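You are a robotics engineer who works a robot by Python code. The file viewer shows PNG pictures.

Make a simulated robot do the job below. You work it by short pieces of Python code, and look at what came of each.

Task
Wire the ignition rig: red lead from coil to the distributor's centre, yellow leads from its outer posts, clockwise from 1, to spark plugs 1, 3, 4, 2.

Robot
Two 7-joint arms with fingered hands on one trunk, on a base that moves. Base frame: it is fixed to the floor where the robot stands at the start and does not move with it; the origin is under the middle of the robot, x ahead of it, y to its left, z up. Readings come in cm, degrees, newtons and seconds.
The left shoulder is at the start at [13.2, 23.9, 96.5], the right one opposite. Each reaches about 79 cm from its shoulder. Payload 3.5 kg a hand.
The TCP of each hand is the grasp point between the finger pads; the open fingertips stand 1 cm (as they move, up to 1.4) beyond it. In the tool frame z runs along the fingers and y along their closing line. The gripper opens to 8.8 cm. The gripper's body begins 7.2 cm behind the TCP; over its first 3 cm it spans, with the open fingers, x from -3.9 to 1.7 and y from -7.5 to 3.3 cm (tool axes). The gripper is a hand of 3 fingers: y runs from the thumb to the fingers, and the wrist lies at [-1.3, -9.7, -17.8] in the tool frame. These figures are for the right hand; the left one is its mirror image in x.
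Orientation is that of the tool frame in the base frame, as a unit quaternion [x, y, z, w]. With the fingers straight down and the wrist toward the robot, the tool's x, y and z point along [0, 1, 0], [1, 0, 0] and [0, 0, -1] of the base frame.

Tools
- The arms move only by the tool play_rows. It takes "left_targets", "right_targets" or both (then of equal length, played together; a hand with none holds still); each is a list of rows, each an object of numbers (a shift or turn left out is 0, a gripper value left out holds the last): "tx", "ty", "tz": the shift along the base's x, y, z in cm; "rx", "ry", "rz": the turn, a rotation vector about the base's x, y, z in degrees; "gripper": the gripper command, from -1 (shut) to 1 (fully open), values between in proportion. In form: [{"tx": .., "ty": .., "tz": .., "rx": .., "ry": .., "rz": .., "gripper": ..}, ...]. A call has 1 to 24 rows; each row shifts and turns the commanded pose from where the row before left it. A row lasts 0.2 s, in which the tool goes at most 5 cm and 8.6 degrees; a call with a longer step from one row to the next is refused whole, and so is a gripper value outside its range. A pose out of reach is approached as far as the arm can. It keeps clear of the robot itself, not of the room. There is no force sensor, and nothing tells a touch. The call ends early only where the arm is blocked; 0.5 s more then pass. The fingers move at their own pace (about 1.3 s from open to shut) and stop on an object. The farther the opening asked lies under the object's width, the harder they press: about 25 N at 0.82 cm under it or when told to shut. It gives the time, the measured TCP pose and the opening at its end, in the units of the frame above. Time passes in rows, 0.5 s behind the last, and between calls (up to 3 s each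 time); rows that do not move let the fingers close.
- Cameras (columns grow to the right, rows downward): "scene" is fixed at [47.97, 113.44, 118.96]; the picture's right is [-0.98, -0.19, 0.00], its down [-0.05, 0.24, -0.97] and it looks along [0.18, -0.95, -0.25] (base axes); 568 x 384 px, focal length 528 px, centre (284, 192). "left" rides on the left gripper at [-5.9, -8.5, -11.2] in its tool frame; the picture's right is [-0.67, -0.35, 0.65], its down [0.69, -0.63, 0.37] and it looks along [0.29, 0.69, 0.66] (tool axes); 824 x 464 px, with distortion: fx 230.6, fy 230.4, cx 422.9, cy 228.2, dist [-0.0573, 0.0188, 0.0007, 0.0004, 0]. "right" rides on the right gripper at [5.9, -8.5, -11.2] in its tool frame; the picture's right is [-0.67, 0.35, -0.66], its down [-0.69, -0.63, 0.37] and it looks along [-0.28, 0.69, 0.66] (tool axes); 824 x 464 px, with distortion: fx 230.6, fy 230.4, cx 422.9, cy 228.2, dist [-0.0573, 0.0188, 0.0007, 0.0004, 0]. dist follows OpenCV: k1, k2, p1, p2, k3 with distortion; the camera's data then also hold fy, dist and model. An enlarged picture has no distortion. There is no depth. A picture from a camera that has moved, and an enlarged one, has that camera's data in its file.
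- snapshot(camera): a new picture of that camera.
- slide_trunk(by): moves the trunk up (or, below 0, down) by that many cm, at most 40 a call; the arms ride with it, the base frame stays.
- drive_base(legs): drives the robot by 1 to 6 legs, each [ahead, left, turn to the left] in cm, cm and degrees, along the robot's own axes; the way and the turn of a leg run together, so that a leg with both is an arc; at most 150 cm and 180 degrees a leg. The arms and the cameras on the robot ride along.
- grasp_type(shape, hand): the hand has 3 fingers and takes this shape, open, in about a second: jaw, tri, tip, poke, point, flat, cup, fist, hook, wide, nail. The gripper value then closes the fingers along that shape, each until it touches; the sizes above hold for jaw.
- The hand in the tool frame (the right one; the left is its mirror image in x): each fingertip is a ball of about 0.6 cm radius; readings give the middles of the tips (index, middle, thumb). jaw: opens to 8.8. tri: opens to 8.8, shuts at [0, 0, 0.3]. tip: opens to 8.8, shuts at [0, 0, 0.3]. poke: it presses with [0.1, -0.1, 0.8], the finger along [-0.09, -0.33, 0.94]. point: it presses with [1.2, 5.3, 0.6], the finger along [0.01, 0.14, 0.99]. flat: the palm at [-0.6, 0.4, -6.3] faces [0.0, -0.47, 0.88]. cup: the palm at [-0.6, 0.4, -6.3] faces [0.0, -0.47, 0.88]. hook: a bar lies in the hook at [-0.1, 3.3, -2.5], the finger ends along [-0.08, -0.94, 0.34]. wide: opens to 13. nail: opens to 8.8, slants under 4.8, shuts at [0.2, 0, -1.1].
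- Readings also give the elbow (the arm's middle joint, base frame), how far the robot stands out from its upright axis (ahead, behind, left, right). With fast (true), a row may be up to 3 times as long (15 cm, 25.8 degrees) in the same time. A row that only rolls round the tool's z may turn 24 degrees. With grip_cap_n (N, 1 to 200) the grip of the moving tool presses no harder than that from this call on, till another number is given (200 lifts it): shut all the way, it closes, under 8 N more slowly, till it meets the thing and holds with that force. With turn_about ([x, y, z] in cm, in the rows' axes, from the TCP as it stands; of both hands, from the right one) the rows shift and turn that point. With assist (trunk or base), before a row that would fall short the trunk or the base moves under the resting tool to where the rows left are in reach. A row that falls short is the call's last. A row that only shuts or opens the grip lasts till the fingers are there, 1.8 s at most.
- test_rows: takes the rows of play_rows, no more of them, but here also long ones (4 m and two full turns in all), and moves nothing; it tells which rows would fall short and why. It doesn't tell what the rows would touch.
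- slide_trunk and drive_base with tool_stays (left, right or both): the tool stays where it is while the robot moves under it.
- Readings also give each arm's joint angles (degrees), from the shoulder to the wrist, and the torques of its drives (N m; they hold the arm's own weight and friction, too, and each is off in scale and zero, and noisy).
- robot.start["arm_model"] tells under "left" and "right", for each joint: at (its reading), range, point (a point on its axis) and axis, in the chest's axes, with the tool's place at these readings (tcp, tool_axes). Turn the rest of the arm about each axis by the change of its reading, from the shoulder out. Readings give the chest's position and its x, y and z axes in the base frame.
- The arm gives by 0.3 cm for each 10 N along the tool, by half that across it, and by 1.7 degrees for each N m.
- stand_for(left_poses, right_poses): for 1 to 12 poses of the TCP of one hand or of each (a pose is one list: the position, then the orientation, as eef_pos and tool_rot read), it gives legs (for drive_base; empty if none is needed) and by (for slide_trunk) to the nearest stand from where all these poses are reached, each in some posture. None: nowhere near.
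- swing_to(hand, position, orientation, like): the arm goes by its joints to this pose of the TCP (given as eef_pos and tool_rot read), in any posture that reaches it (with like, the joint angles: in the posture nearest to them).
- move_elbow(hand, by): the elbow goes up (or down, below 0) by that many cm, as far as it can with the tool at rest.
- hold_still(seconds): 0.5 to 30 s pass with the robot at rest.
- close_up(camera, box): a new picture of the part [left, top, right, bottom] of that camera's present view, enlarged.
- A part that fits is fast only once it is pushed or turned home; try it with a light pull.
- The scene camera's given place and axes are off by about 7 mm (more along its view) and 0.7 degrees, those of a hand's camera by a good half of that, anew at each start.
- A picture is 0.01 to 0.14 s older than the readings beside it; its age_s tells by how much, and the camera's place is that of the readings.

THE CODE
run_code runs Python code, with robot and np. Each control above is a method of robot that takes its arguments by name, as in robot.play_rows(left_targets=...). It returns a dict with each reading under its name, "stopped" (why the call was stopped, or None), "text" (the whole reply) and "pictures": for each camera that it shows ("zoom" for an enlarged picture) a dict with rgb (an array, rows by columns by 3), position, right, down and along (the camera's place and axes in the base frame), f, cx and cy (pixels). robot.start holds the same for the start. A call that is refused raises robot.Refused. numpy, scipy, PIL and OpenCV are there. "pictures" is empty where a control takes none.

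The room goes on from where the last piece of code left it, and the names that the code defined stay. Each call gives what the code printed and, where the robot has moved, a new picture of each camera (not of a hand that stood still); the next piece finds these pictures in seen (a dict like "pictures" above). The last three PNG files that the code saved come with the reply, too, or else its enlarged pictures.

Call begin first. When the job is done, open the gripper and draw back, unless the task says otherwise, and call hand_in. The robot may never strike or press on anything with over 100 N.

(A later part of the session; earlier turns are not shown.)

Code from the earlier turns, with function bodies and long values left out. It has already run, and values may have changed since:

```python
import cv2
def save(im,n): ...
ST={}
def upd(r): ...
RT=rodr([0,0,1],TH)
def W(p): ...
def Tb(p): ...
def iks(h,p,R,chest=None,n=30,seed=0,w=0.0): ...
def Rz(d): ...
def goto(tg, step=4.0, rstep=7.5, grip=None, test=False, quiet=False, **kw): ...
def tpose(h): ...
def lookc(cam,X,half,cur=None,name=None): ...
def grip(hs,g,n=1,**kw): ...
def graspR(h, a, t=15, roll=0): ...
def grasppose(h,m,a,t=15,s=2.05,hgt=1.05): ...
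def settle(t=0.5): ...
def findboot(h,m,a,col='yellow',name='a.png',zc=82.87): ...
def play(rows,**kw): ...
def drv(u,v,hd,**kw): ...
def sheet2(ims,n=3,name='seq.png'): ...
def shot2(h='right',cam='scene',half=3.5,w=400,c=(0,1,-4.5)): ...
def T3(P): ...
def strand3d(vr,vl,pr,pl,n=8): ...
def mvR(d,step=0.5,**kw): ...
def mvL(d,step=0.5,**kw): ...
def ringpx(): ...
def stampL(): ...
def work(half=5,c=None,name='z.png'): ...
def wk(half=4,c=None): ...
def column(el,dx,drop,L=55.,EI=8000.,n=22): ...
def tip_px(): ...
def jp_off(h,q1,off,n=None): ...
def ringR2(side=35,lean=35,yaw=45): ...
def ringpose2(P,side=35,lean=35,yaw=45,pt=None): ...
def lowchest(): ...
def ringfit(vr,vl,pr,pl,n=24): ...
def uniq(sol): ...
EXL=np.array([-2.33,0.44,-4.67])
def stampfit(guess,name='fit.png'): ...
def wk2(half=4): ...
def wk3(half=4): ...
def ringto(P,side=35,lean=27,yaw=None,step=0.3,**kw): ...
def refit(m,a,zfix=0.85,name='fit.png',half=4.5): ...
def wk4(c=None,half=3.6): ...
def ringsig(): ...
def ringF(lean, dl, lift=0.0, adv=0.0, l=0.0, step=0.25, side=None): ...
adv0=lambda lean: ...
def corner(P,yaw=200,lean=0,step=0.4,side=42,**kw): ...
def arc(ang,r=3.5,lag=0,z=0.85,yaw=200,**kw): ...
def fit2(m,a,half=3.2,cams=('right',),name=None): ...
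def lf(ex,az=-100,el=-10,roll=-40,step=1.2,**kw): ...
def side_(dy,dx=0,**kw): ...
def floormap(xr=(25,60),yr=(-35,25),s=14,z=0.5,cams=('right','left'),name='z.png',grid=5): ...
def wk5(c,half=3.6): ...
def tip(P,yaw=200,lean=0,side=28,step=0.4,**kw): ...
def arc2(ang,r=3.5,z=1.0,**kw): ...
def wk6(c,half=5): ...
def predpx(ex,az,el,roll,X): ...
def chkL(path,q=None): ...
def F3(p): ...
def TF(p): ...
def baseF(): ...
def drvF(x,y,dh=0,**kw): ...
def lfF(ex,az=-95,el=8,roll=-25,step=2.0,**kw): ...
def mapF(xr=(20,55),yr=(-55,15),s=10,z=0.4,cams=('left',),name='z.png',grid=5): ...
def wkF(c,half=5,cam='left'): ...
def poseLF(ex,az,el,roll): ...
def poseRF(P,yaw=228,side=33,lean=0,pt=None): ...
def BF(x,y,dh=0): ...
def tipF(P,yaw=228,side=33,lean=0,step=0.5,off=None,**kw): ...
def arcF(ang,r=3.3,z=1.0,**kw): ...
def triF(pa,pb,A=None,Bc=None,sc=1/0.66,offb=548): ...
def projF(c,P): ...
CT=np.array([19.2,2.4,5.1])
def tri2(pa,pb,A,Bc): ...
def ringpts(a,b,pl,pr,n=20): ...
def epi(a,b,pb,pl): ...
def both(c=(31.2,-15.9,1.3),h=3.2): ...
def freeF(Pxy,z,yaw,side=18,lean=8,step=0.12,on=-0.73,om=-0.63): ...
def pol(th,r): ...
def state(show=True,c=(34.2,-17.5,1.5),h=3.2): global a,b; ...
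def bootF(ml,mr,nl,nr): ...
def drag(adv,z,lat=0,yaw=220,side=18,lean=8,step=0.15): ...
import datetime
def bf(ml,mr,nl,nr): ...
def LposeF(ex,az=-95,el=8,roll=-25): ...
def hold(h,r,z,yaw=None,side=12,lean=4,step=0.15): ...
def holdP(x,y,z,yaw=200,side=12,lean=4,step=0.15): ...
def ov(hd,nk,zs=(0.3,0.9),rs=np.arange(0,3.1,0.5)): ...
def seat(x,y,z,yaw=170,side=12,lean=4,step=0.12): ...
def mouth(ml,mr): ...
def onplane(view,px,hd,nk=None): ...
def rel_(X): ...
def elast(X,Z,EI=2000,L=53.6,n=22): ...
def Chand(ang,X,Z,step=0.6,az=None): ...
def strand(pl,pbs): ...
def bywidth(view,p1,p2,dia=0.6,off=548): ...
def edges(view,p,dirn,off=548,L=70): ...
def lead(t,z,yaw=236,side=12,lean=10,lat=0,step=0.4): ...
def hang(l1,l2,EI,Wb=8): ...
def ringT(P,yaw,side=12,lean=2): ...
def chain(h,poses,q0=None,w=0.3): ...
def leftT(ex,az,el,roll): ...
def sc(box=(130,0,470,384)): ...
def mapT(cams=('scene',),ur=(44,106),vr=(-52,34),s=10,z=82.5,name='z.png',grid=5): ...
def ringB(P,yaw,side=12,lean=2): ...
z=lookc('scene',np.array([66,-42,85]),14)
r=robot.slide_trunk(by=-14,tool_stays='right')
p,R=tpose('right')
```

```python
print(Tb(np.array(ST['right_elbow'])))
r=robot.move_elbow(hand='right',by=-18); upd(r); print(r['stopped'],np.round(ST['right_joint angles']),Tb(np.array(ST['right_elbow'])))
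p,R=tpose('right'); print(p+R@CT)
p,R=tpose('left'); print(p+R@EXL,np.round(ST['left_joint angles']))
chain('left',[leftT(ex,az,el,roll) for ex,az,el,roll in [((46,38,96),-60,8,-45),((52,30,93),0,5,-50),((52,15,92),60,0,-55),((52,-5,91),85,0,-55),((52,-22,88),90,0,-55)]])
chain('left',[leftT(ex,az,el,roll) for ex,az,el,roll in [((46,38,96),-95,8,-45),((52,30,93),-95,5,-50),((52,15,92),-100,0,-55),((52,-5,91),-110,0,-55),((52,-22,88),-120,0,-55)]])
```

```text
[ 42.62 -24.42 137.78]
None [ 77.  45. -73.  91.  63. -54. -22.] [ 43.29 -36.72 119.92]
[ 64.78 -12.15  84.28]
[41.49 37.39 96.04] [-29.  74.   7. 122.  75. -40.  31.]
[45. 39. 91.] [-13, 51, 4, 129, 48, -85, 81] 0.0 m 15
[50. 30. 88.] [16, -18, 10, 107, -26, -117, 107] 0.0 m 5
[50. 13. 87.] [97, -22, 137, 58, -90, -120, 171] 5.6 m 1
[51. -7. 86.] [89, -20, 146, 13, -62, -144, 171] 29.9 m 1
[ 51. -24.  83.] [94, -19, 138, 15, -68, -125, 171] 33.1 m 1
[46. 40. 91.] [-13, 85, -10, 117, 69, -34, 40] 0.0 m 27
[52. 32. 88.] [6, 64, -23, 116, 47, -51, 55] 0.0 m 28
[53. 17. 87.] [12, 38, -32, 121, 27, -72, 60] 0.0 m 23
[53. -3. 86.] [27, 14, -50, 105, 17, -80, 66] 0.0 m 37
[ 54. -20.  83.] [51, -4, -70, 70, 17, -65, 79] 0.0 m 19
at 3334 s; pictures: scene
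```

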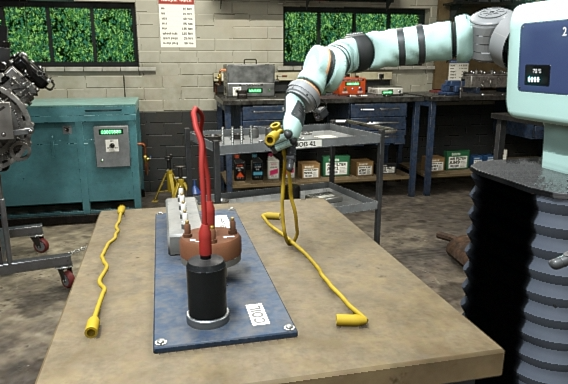

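```python
def rel(h,d,step=1.0,pad=0,**kw):
    d=RT@np.array(d,float); n=max(1,int(np.ceil(np.linalg.norm(d)/step)))
    return play({h:[dict(tx=d[0]/n,ty=d[1]/n,tz=d[2]/n)]*n+[dict(tx=0)]*pad},**kw)
for n in ['up','SH','SG','ZT','TQ','PP']: print(n,globals().get(n))
for n in ['ray','unit','perp','align','outline','proj','tipseen','colscore','bpts','drawboot','mkrows','fl','pose','rodr','quat','rv']: assert callable(globals()[n]),n
goto({'left':leftT((40,44,112),-95,12,-50)},step=2,rstep=3)
goto({'right':ringB((65.5,-22,84.3),268,12,0)},step=0.6,rstep=2.5)
r=robot.slide_trunk(by=11,tool_stays='right'); upd(r); print(ST['chest position'])
goto({'left':leftT((46,38,133),-95,12,-65)},step=2,rstep=3)
goto({'left':leftT((50,32,144),-100,12,-70)},step=2,rstep=3)
```

```text
up [0. 0. 1.]
SH {'r0': 0.85, 'L1': 3.0, 'r1': 0.42, 'L2': 4.23}
SG {'left': 1, 'right': -1}
ZT 82.0
TQ {'right': array([11.53, 10.37,  5.21,  1.5 , -0.08,  0.34,  0.1 ])}
PP {'d1': array([78.29,  0.81, 92.76]), 'dL': array([81.99,  4.51, 92.77]), 'dF': array([85.7 ,  0.79, 92.74]), 'dR': array([81.99, -2.9 , 92.74]), 'dC': array([82.  ,  0.8 , 93.76]), 'coil': array([84.02, 16.27, 94.73]), 'p1': array([ 85.48, -13.2 ,  90.55]), 'p2': array([ 85.47, -20.  ,  90.54]), 'p3': array([ 85.46, -26.8 ,  90.54]), 'p4': array([ 85.44, -33.6 ,  90.56])}
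left at [ 40.4   45.39 106.65] err [ 0.01  0.12 -0.29] rot err 0.36 q [-48.  74.  51. 121. 114. -56.  15.] elb [ -0.  50. 121.] w 0.0
right at [ 73.71 -20.3  102.78] err [-0.06 -0.07  0.08] rot err 0.11 q [ 71.  62. -70.  92.  76. -37. -44.] elb [ 38. -45. 121.] w 0.0
[7.22, 1.21, 133.66]
left at [ 47.64  39.03 128.3 ] err [ 0.05 -0.19  0.14] rot err 0.40 q [-32.  86.  44. 125.  96. -48.  42.] elb [  5.  52. 134.] w 0.0
left at [ 51.95  33.43 139.17] err [-0.13  0.39 -0.14] rot err 0.32 q [-23. 104.  46. 118. 104. -46.  48.] elb [ 10.  52. 142.] w 0.0
at 3349 s; pictures: scene, right, left
```

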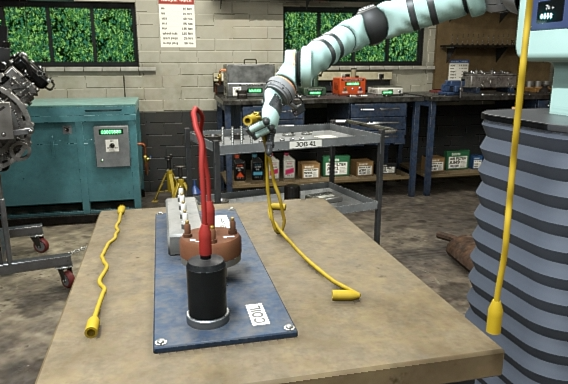

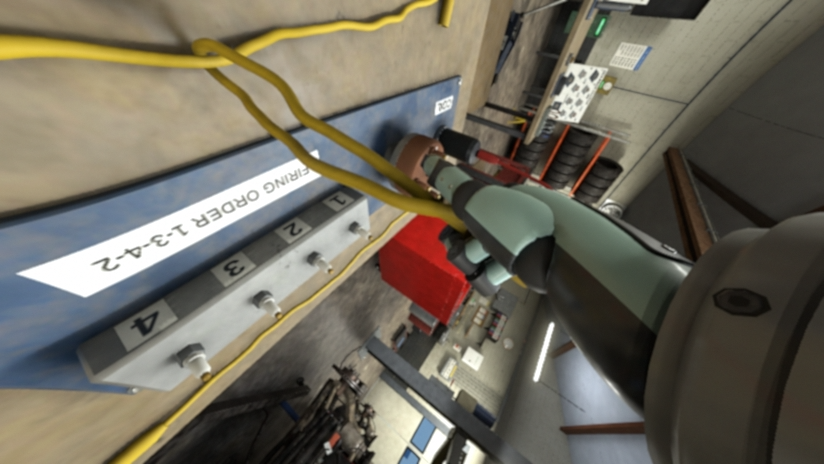

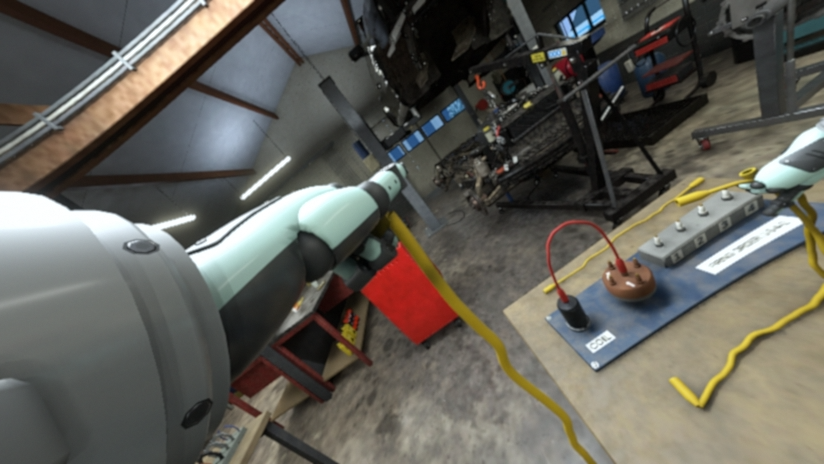

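```python
drv(12,-14,0,tool_stays='right')
print(np.round(ST['right_joint angles']),Tb(np.array(ST['right_elbow'])))
chain('left',[leftT(ex,az,12,-70) for ex,az in [((53,10,144),-100),((53,-8,144),-105),((53,-22,144),-110),((53,-20,135),-110),((53,-8,120),-105),((53,10,103),-100),((53,24,90),-95)]])
goto({'left':leftT((54,-4,144.5),-105,12,-70)},step=1.5,rstep=3)
```

```text
base [ 12.1 -14.1  -0.1] None
[ 59.  32. -68.  76.  49. -39. -30.] [ 41.2  -47.37 122.17]
[ 55.  11. 139.] [-8, 120, 30, 127, 85, -40, 81] 0.0 m 17
[ 55.  -7. 139.] [-37, 146, 66, 123, 74, -49, 116] 1.3 m 1
[ 55. -21. 139.] [-46, 146, 81, 116, 74, -60, 126] 18.5 m 1
[ 55. -19. 130.] [-59, 146, 80, 125, 56, -68, 140] 18.7 m 1
[ 55.  -7. 115.] [-65, 146, 56, 132, 22, -74, 164] 15.1 m 1
[55. 11. 98.] [-65, 146, 34, 124, -9, -87, 171] 29.0 m 1
[55. 25. 85.] [-65, 145, 51, 128, -62, -163, 171] 87.2 m 1
left at [ 56.24  -3.12 140.02] err [0.08 0.02 0.21] rot err 0.35 q [-29. 143.  55. 123.  75. -41. 108.] elb [ 23.  27. 157.] w 0.0
at 3357 s; pictures: scene, left
```

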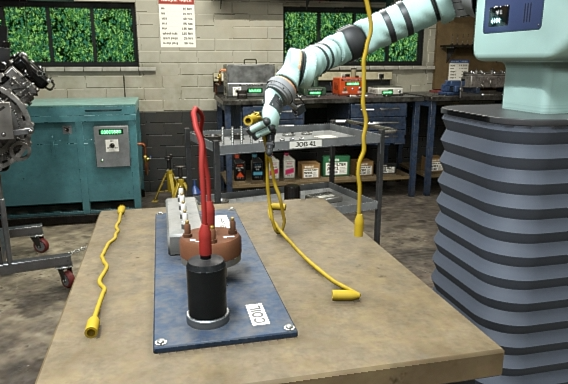

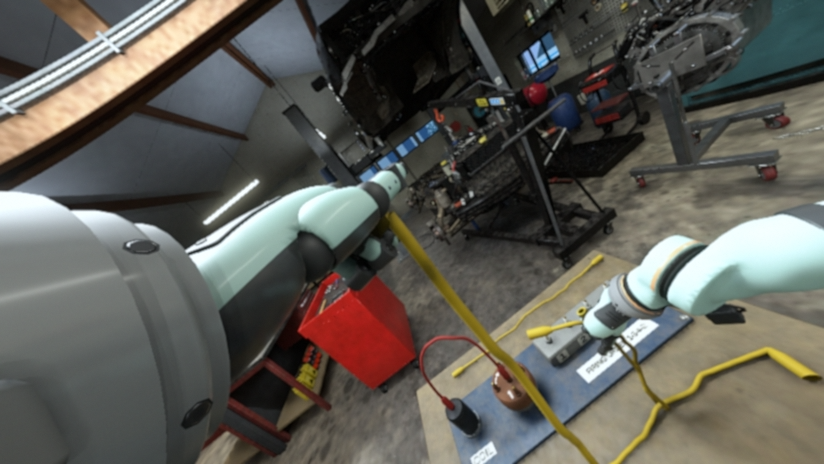

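```python
r=robot.move_elbow(hand='left',by=-36); upd(r); print(r['stopped'],np.round(ST['left_joint angles']),Tb(np.array(ST['left_elbow'])))
chain('left',[leftT(ex,az,12,-70) for ex,az in [((53,-12,144),-105),((53,-22,144),-110),((53,-20,135),-110),((53,-8,120),-105),((53,10,103),-100),((53,24,90),-95)]])
```

```text
None [-64. 138.  94. 123.  78. -60. 102.] [ 27.5   30.35 149.63]
[ 55. -11. 139.] [-41, 146, 73, 121, 75, -56, 121] 6.3 m 1
[ 55. -21. 139.] [-46, 146, 81, 116, 74, -60, 127] 18.6 m 1
[ 55. -19. 130.] [-59, 146, 80, 125, 56, -68, 140] 18.9 m 1
[ 55.  -7. 115.] [-65, 146, 56, 132, 22, -74, 164] 15.2 m 1
[55. 11. 98.] [-65, 146, 34, 124, -9, -87, 171] 29.0 m 1
[55. 25. 85.] [-65, 145, 51, 128, -62, -163, 171] 87.1 m 1
at 3360 s; pictures: scene
```

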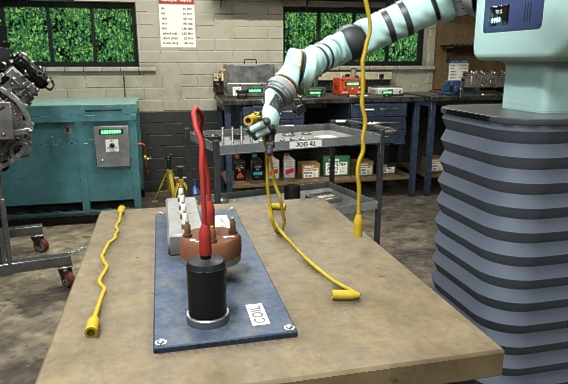

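```python
goto({'left':leftT((53,20,144.5),-100,12,-75)},step=2,rstep=3)
p,R=tpose('left')
for mg,q,pp_ in iks('left',W(p),RT@R,n=25,w=0.3)[:6]: print(round(mg),q.round(),Tb(pp_[3]).round())
r=robot.move_elbow(hand='left',by=-25); upd(r); print(r['stopped'],np.round(ST['left_joint angles']),Tb(np.array(ST['left_elbow'])))
```

```text
left at [ 55.41  20.91 139.9 ] err [-0.03 -0.1  -0.08] rot err 0.56 q [-48. 103.  68. 119.  95. -40.  52.] elb [ 13.  39. 143.] w 0.0
23 [  2.  93.  28. 121.  96. -56.  55.] [ 16.  40. 136.]
23 [ 10.  87.  25. 121.  96. -65.  56.] [ 18.  40. 134.]
23 [ 11.  86.  24. 121.  96. -66.  56.] [ 18.  40. 133.]
23 [ 12.  85.  24. 121.  96. -67.  56.] [ 18.  40. 133.]
22 [ -23.  101.   47.  119. -107.   44. -150.] [ 14.  39. 141.]
22 [ -23.  101.   47.  119. -107.   44. -150.] [ 14.  39. 141.]
None [  40.   44.   32.  124.  102. -126.   64.] [ 33.21  29.67 120.81]
at 3368 s; pictures: scene, left
```

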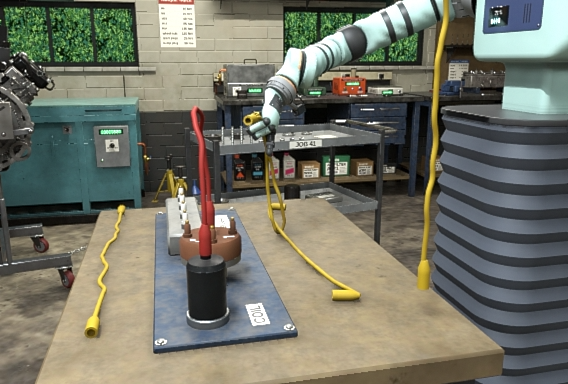

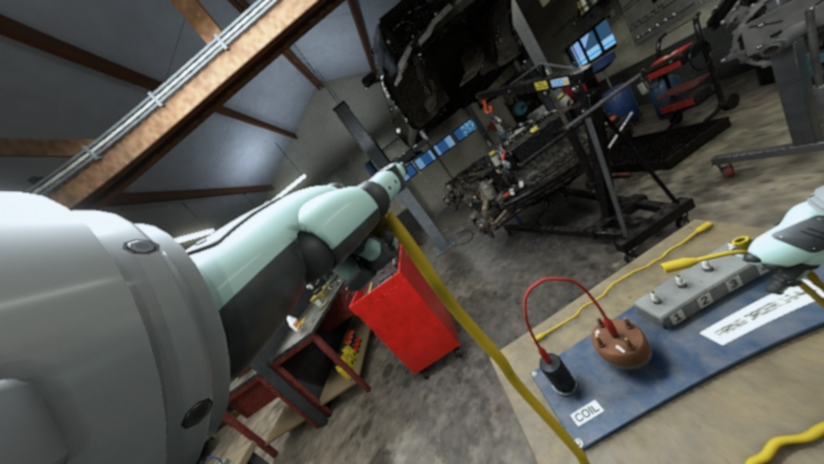

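```python
goto({'left':leftT((55,0,144.5),-98,12,-72)},step=1.5,rstep=3)
goto({'left':leftT((55,-20,144),-98,12,-70)},step=1.2,rstep=3)
settle(2.0)
ims=[]
for i in range(3): settle(0.5); sc()
sheet2(ims,3)
```

```text
left at [ 57.05   1.32 139.8 ] err [-0.14  0.22 -0.07] rot err 0.31 q [  60.   41.   -8.  131.   89. -133.  102.] elb [ 40.  24. 127.] w 0.0
left at [ 57.22 -18.72 139.44] err [0.18 0.17 0.13] rot err 0.38 q [  81.   18.  -36.  114.   77. -140.  124.] elb [ 46.   9. 132.] w 0.0
at 3381 s; pictures: scene, left, seq.png
```

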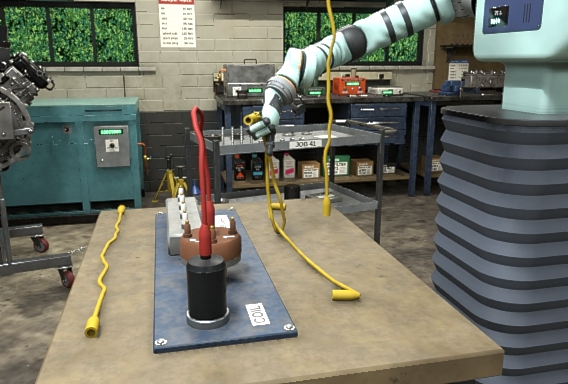

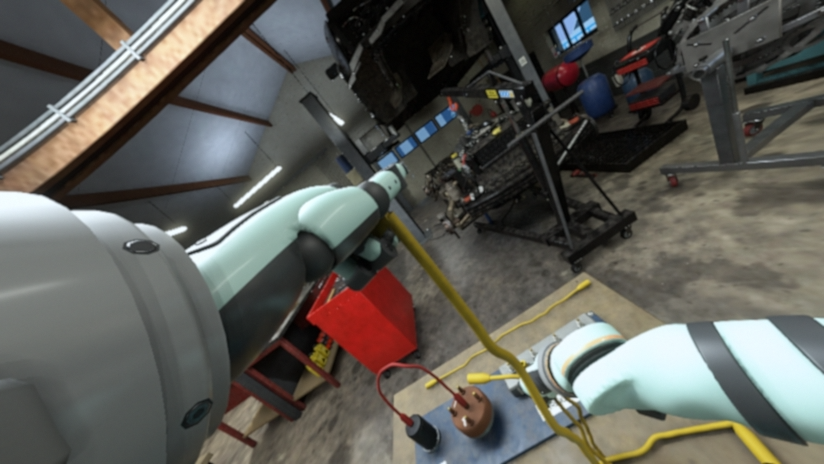

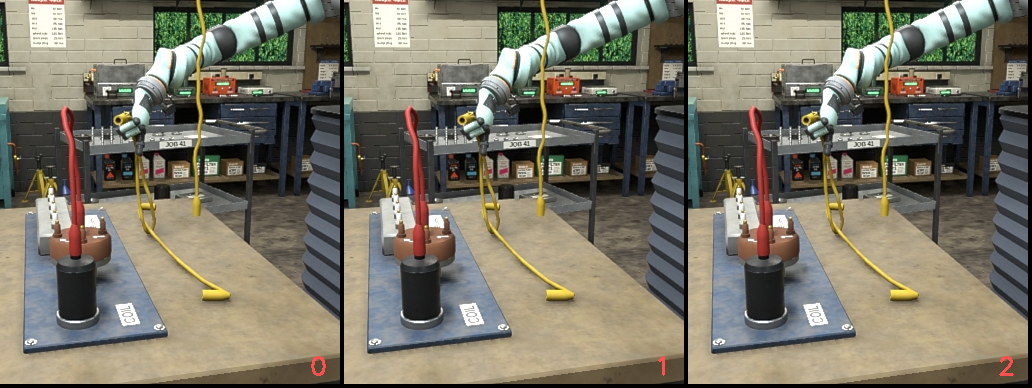

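```python
ims=[]
goto({'left':leftT((54.5,-25,143.5),-98,12,-70)},step=0.8,rstep=3,quiet=True); settle(1.0)
goto({'left':leftT((54.5,-24,139),-98,12,-70)},step=0.8,rstep=3,quiet=True); sc()
goto({'left':leftT((54,-14,135),-96,8,-68)},step=1.2,rstep=3,quiet=True); sc()
goto({'left':leftT((54,-2,124),-94,0,-64)},step=1.5,rstep=3); sc()
sheet2(ims,3)
```

```text
left at [ 55.62   0.29 119.61] err [0.05 0.06 0.09] rot err 0.54 q [  45.   51.  -41.  139.   57. -114.  104.] elb [ 35.  29. 122.] w 0.0
at 3393 s; pictures: scene, left, seq.png
```

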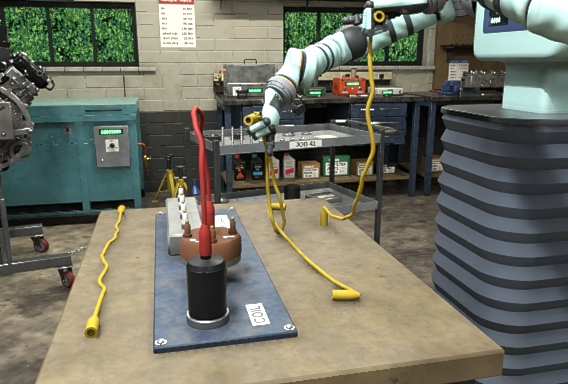

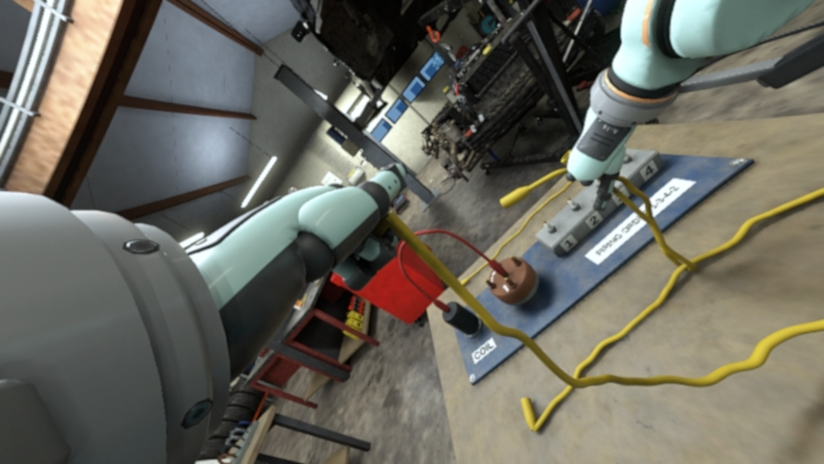

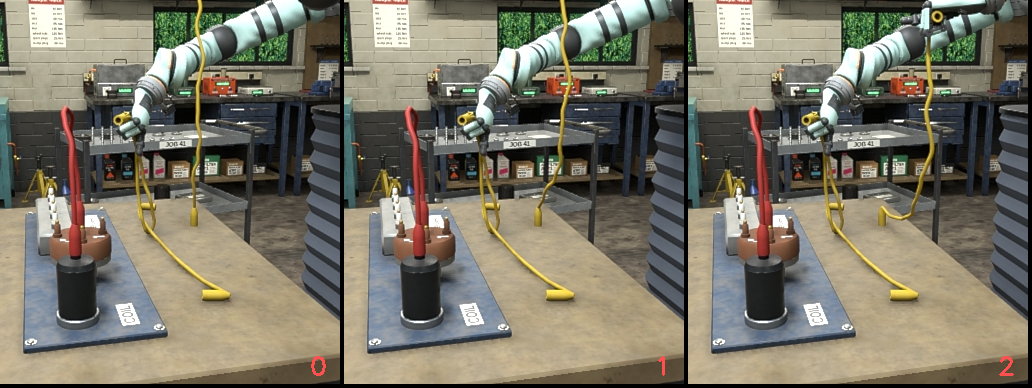

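```python
ims=[]
goto({'left':leftT((54,12,111),-92,0,-60)},step=1.5,rstep=3,quiet=True); sc()
goto({'left':leftT((54,22,98),-90,0,-56)},step=1.2,rstep=3); sc()
sheet2(ims,2)
```

```text
left at [54.73 24.47 93.56] err [-0.04  0.14  0.19] rot err 0.19 q [  8.  70. -42. 105.  11. -36.  85.] elb [ 18.  37. 122.] w 0.0
at 3400 s; pictures: scene, left, seq.png
```

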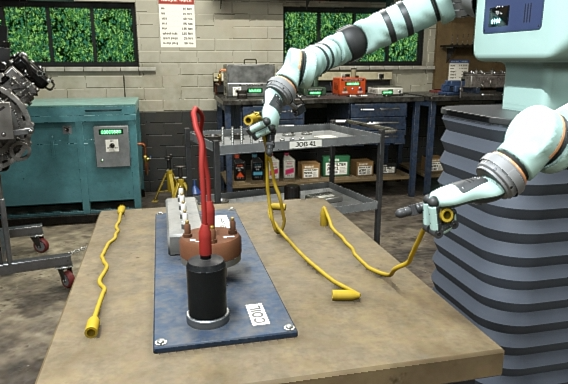

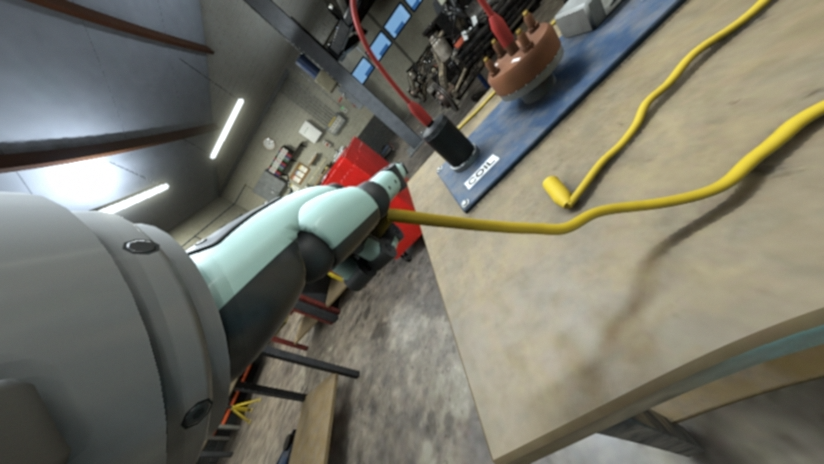

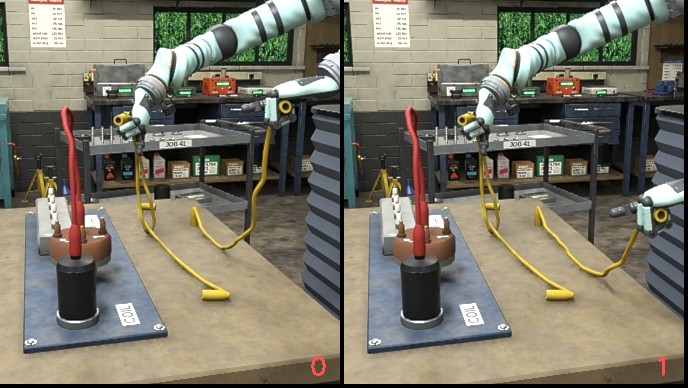

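```python
ims=[]
goto({'left':leftT((55,24,90),-90,0,-55)},step=1.0,rstep=3,quiet=True)
goto({'left':leftT((55,24,86.4),-90,0,-55)},step=0.6,rstep=3); shot2('left','scene',half=6)
for g in (-0.5,-0.2,0.1,0.5):
    grip('left',g,3); shot2('left','scene',half=6)
print(ST['left_fingertips'],ST['stopped'])
sheet2(ims,3)
```

```text
left at [55.6  26.27 81.99] err [-0.09 -0.06  0.23] rot err 0.27 q [  9.  53. -44.  77.  -6. -18.  81.] elb [ 20.  32. 115.] w 0.0
[[-0.63, 1.61, -2.05], [0.79, 1.93, -1.44], [-4.12, 4.15, -3.45]] None
at 3409 s; pictures: scene, left, seq.png
```

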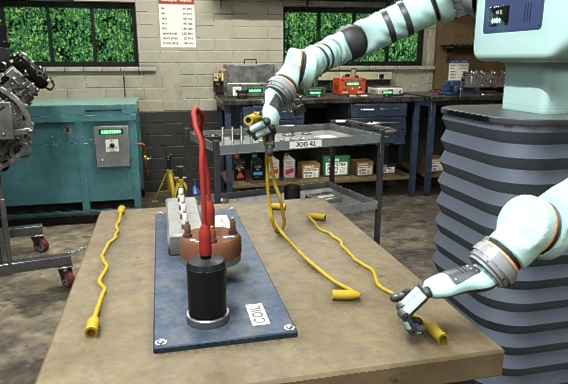

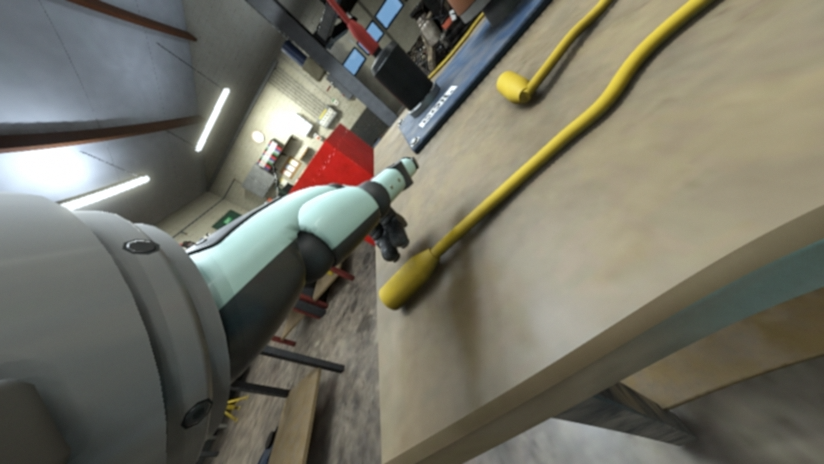

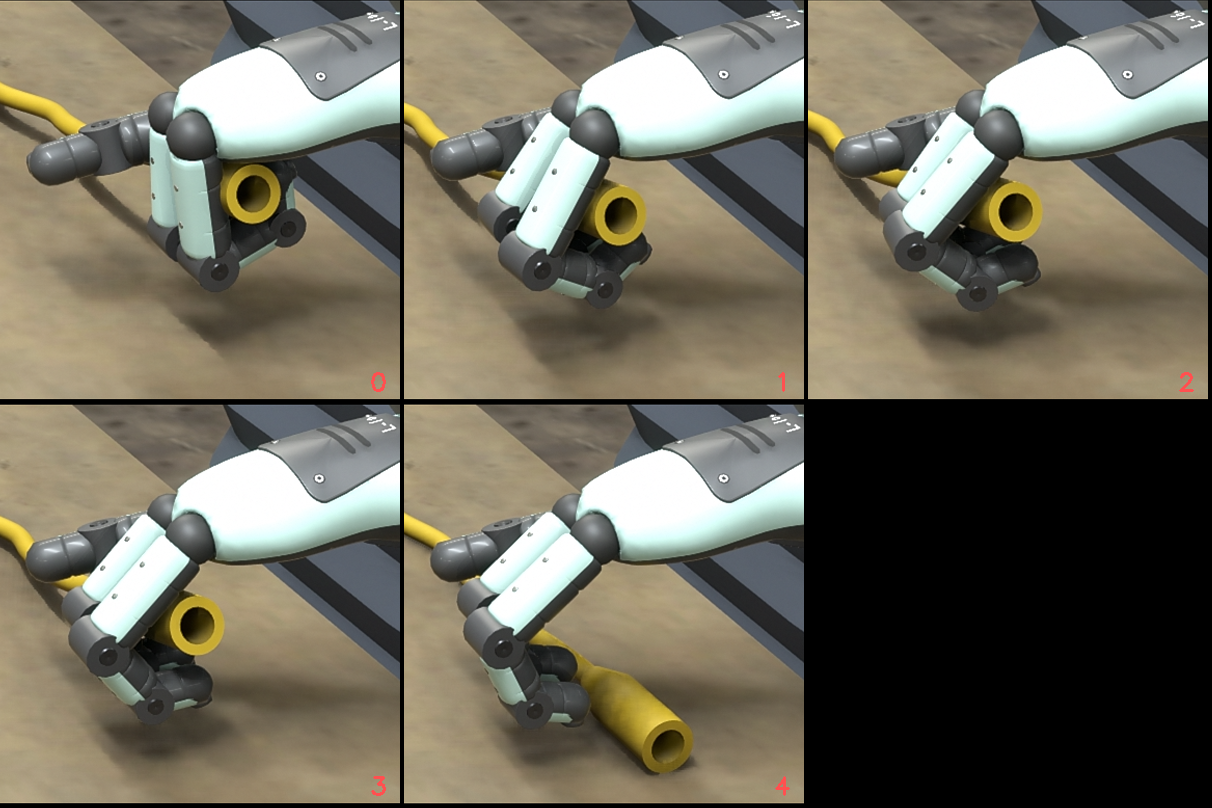

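```python
rel('left',(1.5,0,0.5),step=0.7); grip('left',1,3); rel('left',(0,0,14),step=2)
upd(robot.grasp_type(shape='jaw',hand='left'))
goto({'left':(np.array([58,16,100.]),graspR('left',[0,1,0],0))},step=2.5,rstep=5)
mapT(('scene','left'),ur=(44,80),vr=(-52,34))
```

```text
left at [ 58.1   15.98 100.05] err [ 0.1  -0.02  0.05] rot err 0.27 q [ 39.  71. -59. 111.  53. -62.  80.] elb [ 28.  36. 126.] w 8.14
at 3416 s; pictures: scene, left, z.png
```

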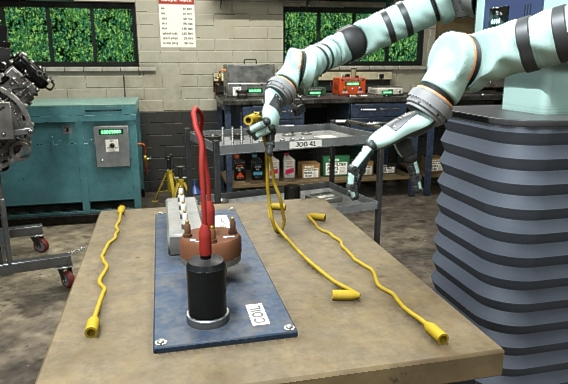

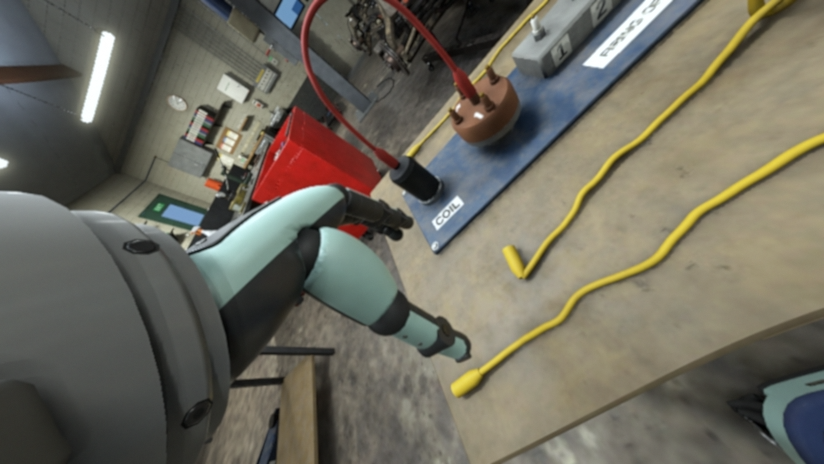

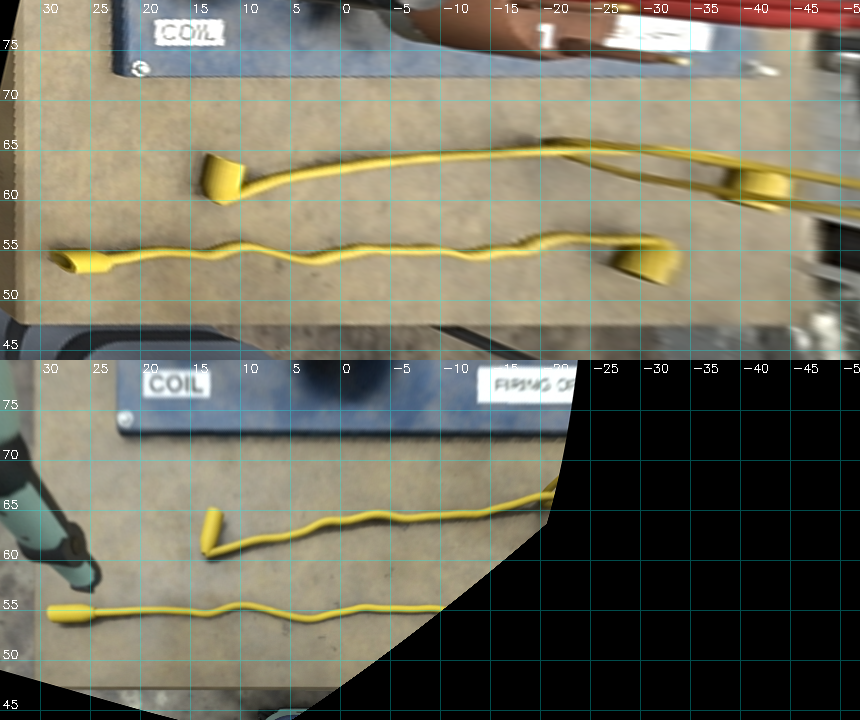

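```python
mA,aA=findboot('left',(65,12.7),(0.99,-0.12,0))
p,R=grasppose('left',mA,aA,t=3,s=1.9,hgt=1.27)
chain('left',[(p+[0,0,8],R),(p,R),grasppose('left',(62,26,0),(0,1,0),t=3,s=1.9,hgt=1.27)])
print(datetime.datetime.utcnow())
```

```text
Traceback (most recent call last):
  File "code558", line 1, in <module>
    mA,aA=findboot('left',(65,12.7),(0.99,-0.12,0))
          ~~~~~~~~^^^^^^^^^^^^^^^^^^^^^^^^^^^^^^^^^
  File "code39", line 4, in findboot
    z=lookc(h,np.array(m)-2*unit(a),3.5); m=np.array([m[0],m[1],zc])
              ~~~~~~~~~~~^~~~~~~~~~
ValueError: operands could not be broadcast together with shapes (2,) (3,)
at 3416 s; pictures: none, as the robot has not moved
```

```python
mA,aA=findboot('left',(65,12.7,82.9),(0.99,-0.12,0))
p,R=grasppose('left',mA,aA,t=3,s=1.9,hgt=1.27)
chain('left',[(p+[0,0,8],R),(p,R),grasppose('left',(62,26,0),(0,1,0),t=3,s=1.9,hgt=1.27)])
```

```text
mouth [64.43 12.42 82.87] axis [0.972, -0.235, -0.001] n [74] med 0.008 sd [0.011, 0.005, 0.015, 0.003, 0.006] 
  on table [64.43 12.42 82.87]
[63. 13. 91.] [45, 24, -6, 35, 98, -111, -76] 0.0 m 33
[63. 13. 83.] [54, 19, 17, 3, 65, -91, -104] 2.5 m 1
[62. 24. 83.] [81, 146, 137, 3, 120, -52, -171] 144.3 m 1
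at 3418 s; pictures: a.png
```

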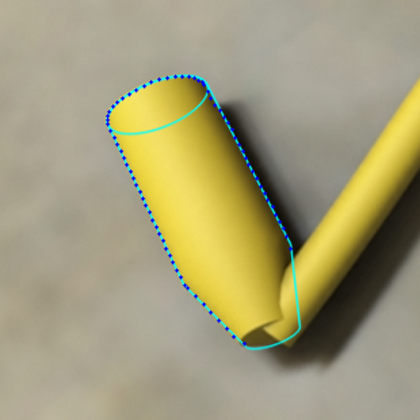

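```python
drv(13,-4,0,tool_stays='both')
r=robot.slide_trunk(by=-16,tool_stays='both'); upd(r); print(r['stopped'],ST['chest position'])
for h in ('left','right'): print(h,np.round(tpose(h)[0],1),np.round(ST[h+'_joint angles']),Tb(np.array(ST[h+'_elbow'])).round())
p,R=grasppose('left',mA,aA,t=3,s=1.9,hgt=1.27)
p0,R0=tpose('left')
chain('left',[(p+[0,0,12],Rz(50)@R),(p+[0,0,8],R),(p,R),(p+[0,6,0],Rz(50)@R),grasppose('left',(62,26,0),(0,1,0),t=3,s=1.9,hgt=1.27)])
chain('right',[ringB(P,y,12,l) for P,y,l in [((65.5,-26,83.5),270,-8),((65,-32,83.5),270,-14),((64,-40,83.5),265,-14)]])
```

```text
base [13.  -3.8 -0.1] None
None [13.89, 1.51, 117.65]
left [ 58.2  15.9 100.2] [  63.   70.  -51.  132.   84. -101.  105.] [ 37.  44. 116.]
right [ 73.5 -20.4 102.7] [ 75.  64. -64. 105.  74. -49. -30.] [ 41. -48. 118.]
[63. 13. 95.] [58, 64, -50, 110, 94, -66, 18] 0.0 m 34
[63. 13. 91.] [52, 46, -35, 84, 126, -101, -37] 0.0 m 38
[63. 13. 83.] [45, 38, -32, 77, 117, -99, -46] 0.0 m 47
[63. 19. 83.] [32, 52, -31, 98, 87, -67, -5] 0.0 m 46
[62. 24. 83.] [28, 56, -34, 110, 52, -80, 71] 0.0 m 34
[ 74. -27. 102.] [59, 68, -48, 100, 90, -41, -57] 0.0 m 44
[ 73. -34. 102.] [35, 48, -2, 93, 100, -74, -72] 0.0 m 51
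[ 72. -43. 102.] [31, 46, 13, 89, 103, -85, -76] 0.0 m 55
at 3426 s; pictures: scene
```

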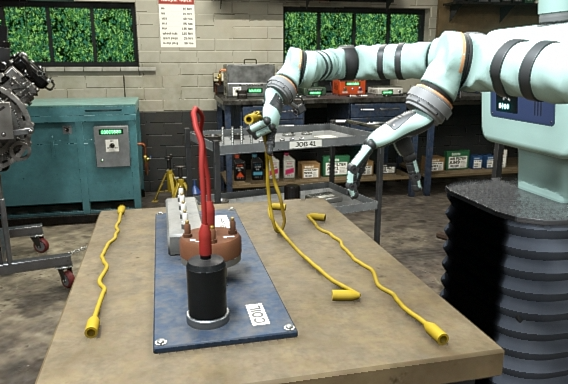

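```python
p,R=grasppose('left',mA,aA,t=3,s=1.9,hgt=1.27)
goto({'left':(p+[0,0,7],R)},step=2,rstep=6,grip=-0.2)
mA,aA=findboot('left',mA,aA)
p,R=grasppose('left',mA,aA,t=3,s=1.9,hgt=1.27)
goto({'left':(p+[0,0,2],R)},step=1.5,quiet=True); goto({'left':(p,R)},step=0.6); settle()
grip('left',-0.5,2,grip_cap_n=6); grip('left',-1,3)
print(ST['left_gripper_width'],ST['left_fingertips'])
z=lookc('left',p,3); z2=lookc('scene',p,5); save(np.hstack([z['rgb'],cv2.resize(z2['rgb'],(680,460))]),'a.png')
```

```text
left at [62.6  12.86 90.2 ] err [ 0.01 -0.01 -0.07] rot err 0.34 q [ 57.  51. -46.  85. 129. -90. -43.] elb [ 41.  38. 108.] w 3.38
mouth [64.58 12.69 82.88] axis [0.97, -0.242, -0.001] n [76] med 0.005 sd [0.008, 0.01, 0.015, 0.004, 0.006] 
  on table [64.59 12.68 82.87]
left at [62.71 12.95 83.5 ] err [-0.03 -0.19  0.23] rot err 0.23 q [ 52.  46. -46.  79. 123. -87. -51.] elb [ 40.  36. 104.] w 3.42
1.38 [[-0.47, 1.08, 0.25], [0.96, 1.41, 0.3], [-0.09, -1.38, 0.16]]
at 3438 s; pictures: scene, left, a.png
```

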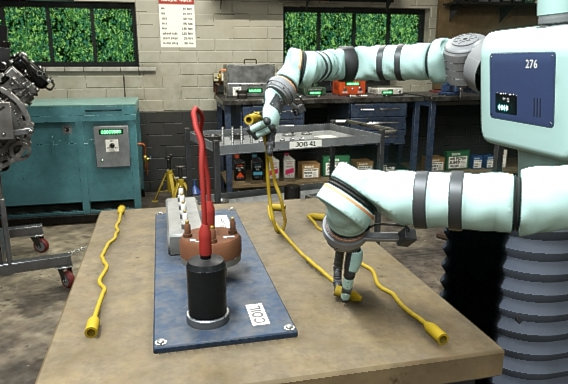

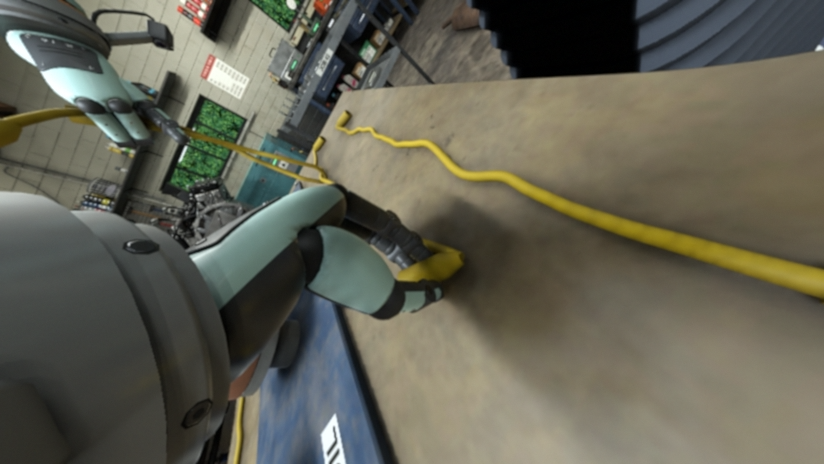

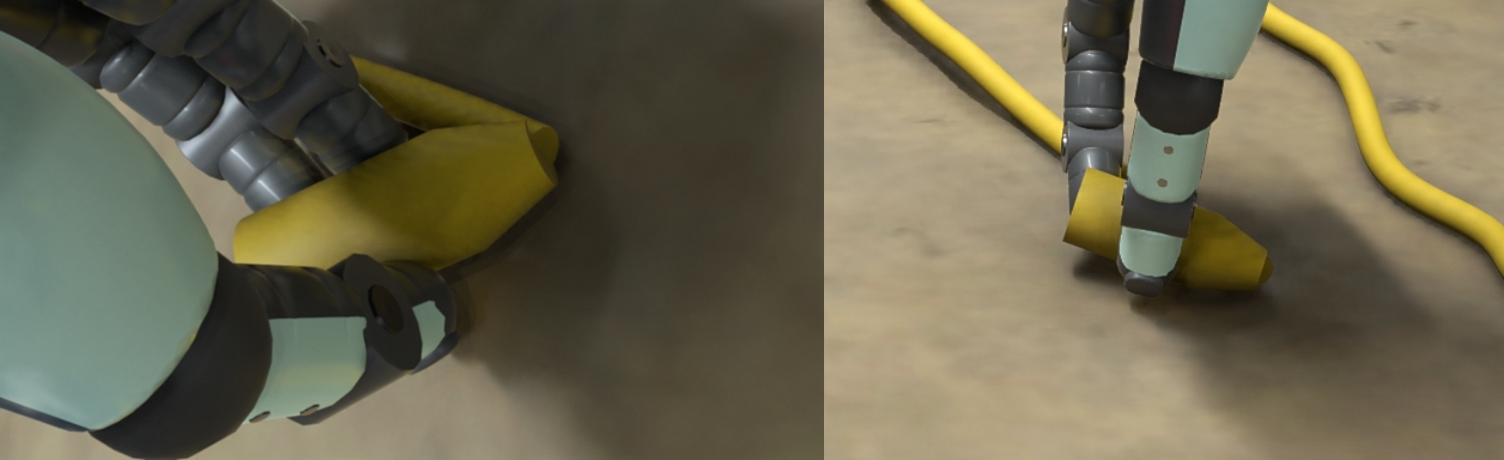

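```python
ims=[]
p,R=tpose('left')
goto({'left':(p+[0,5,0.3],R),'right':ringB((65.5,-24,83.4),270,12,-8)},step=0.7,rstep=2.5,quiet=True)
goto({'right':ringB((65,-31,83.3),270,12,-14)},step=0.6,rstep=2.5,quiet=True); sc()
goto({'right':ringB((64.5,-37,83.3),268,12,-14)},step=0.6,rstep=2.5,quiet=True); sc()
print(ST['left_gripper_width'])
z=lookc('scene',np.array([63,-36,85]),8); ims.append(cv2.resize(z['rgb'][:,114:454],(340,384))); sheet2(ims,3)
```

```text
1.34
at 3447 s; pictures: scene, right, left, seq.png
```

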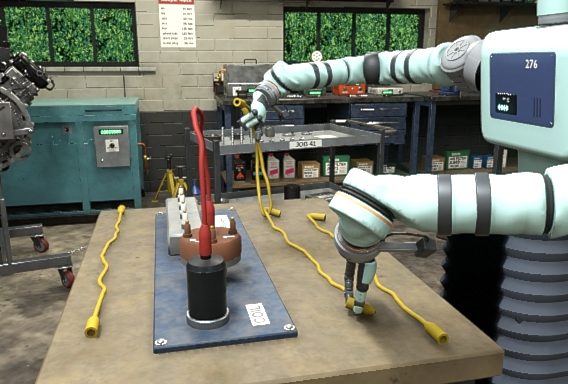

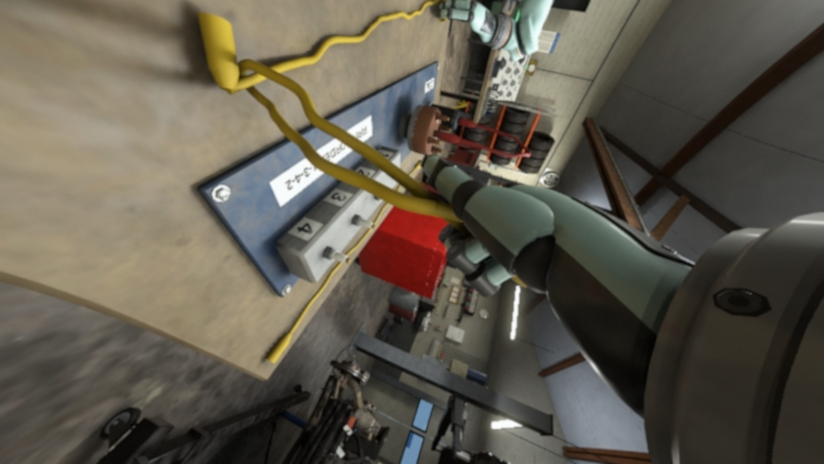

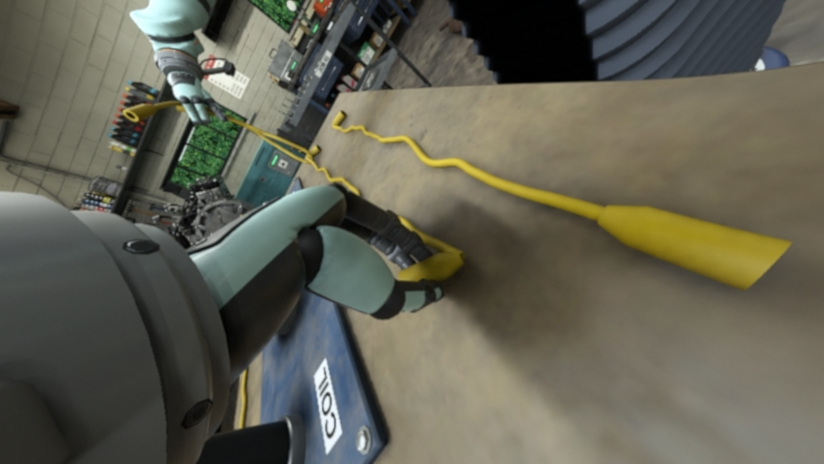

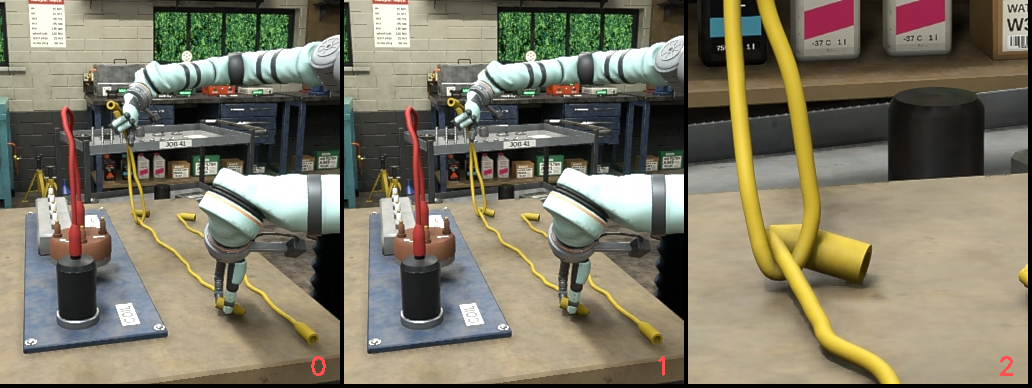

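```python
ims=[]
for v in (-41,-45,-49):
    goto({'right':ringB((64.3,v,83.3),266,12,-16)},step=0.5,rstep=2.5,quiet=True)
    z=lookc('right',np.array([63,-38,83]),6); ims.append(cv2.resize(z['rgb'],None,fx=0.55,fy=0.55,interpolation=cv2.INTER_AREA))
print(ST['left_gripper_width']); sheet2(ims,3)
```

```text
1.32
at 3454 s; pictures: scene, right, seq.png
```

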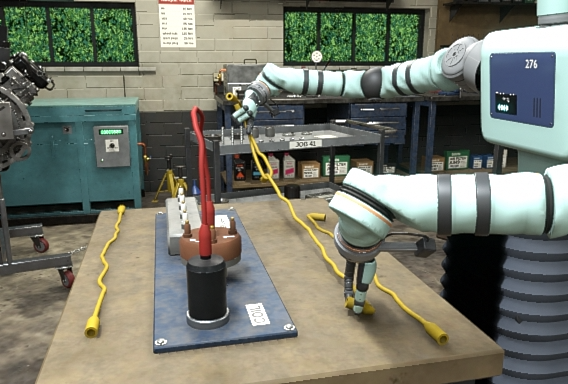

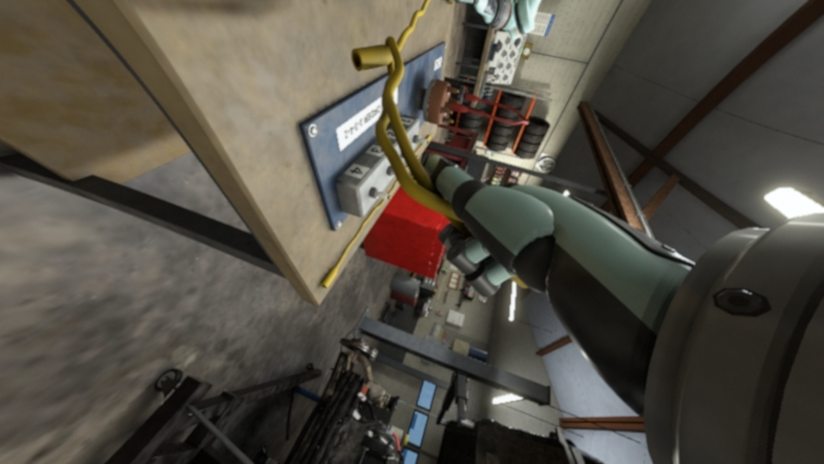

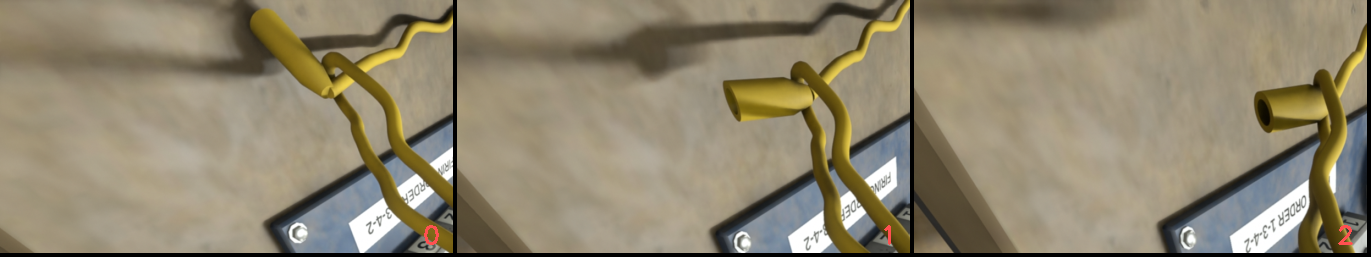

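```python
ims=[]
def rc(c=(63,-36,83),h=6):
    z=lookc('right',np.array(c,float),h); ims.append(cv2.resize(z['rgb'],None,fx=0.55,fy=0.55,interpolation=cv2.INTER_AREA))
goto({'right':ringB((64.3,-41,83.3),266,12,-8)},step=0.6,rstep=2.5,quiet=True); rc()
goto({'right':ringB((64.3,-37.5,82.6),266,12,-2)},step=0.4,rstep=2.5,quiet=True); rc()
goto({'right':ringB((64.3,-37.8,81.7),266,12,-2)},step=0.3,rstep=2.5,quiet=True); rc()
print(ST['left_gripper_width']); sheet2(ims,3)
```

```text
1.12
at 3463 s; pictures: scene, right, seq.png
```

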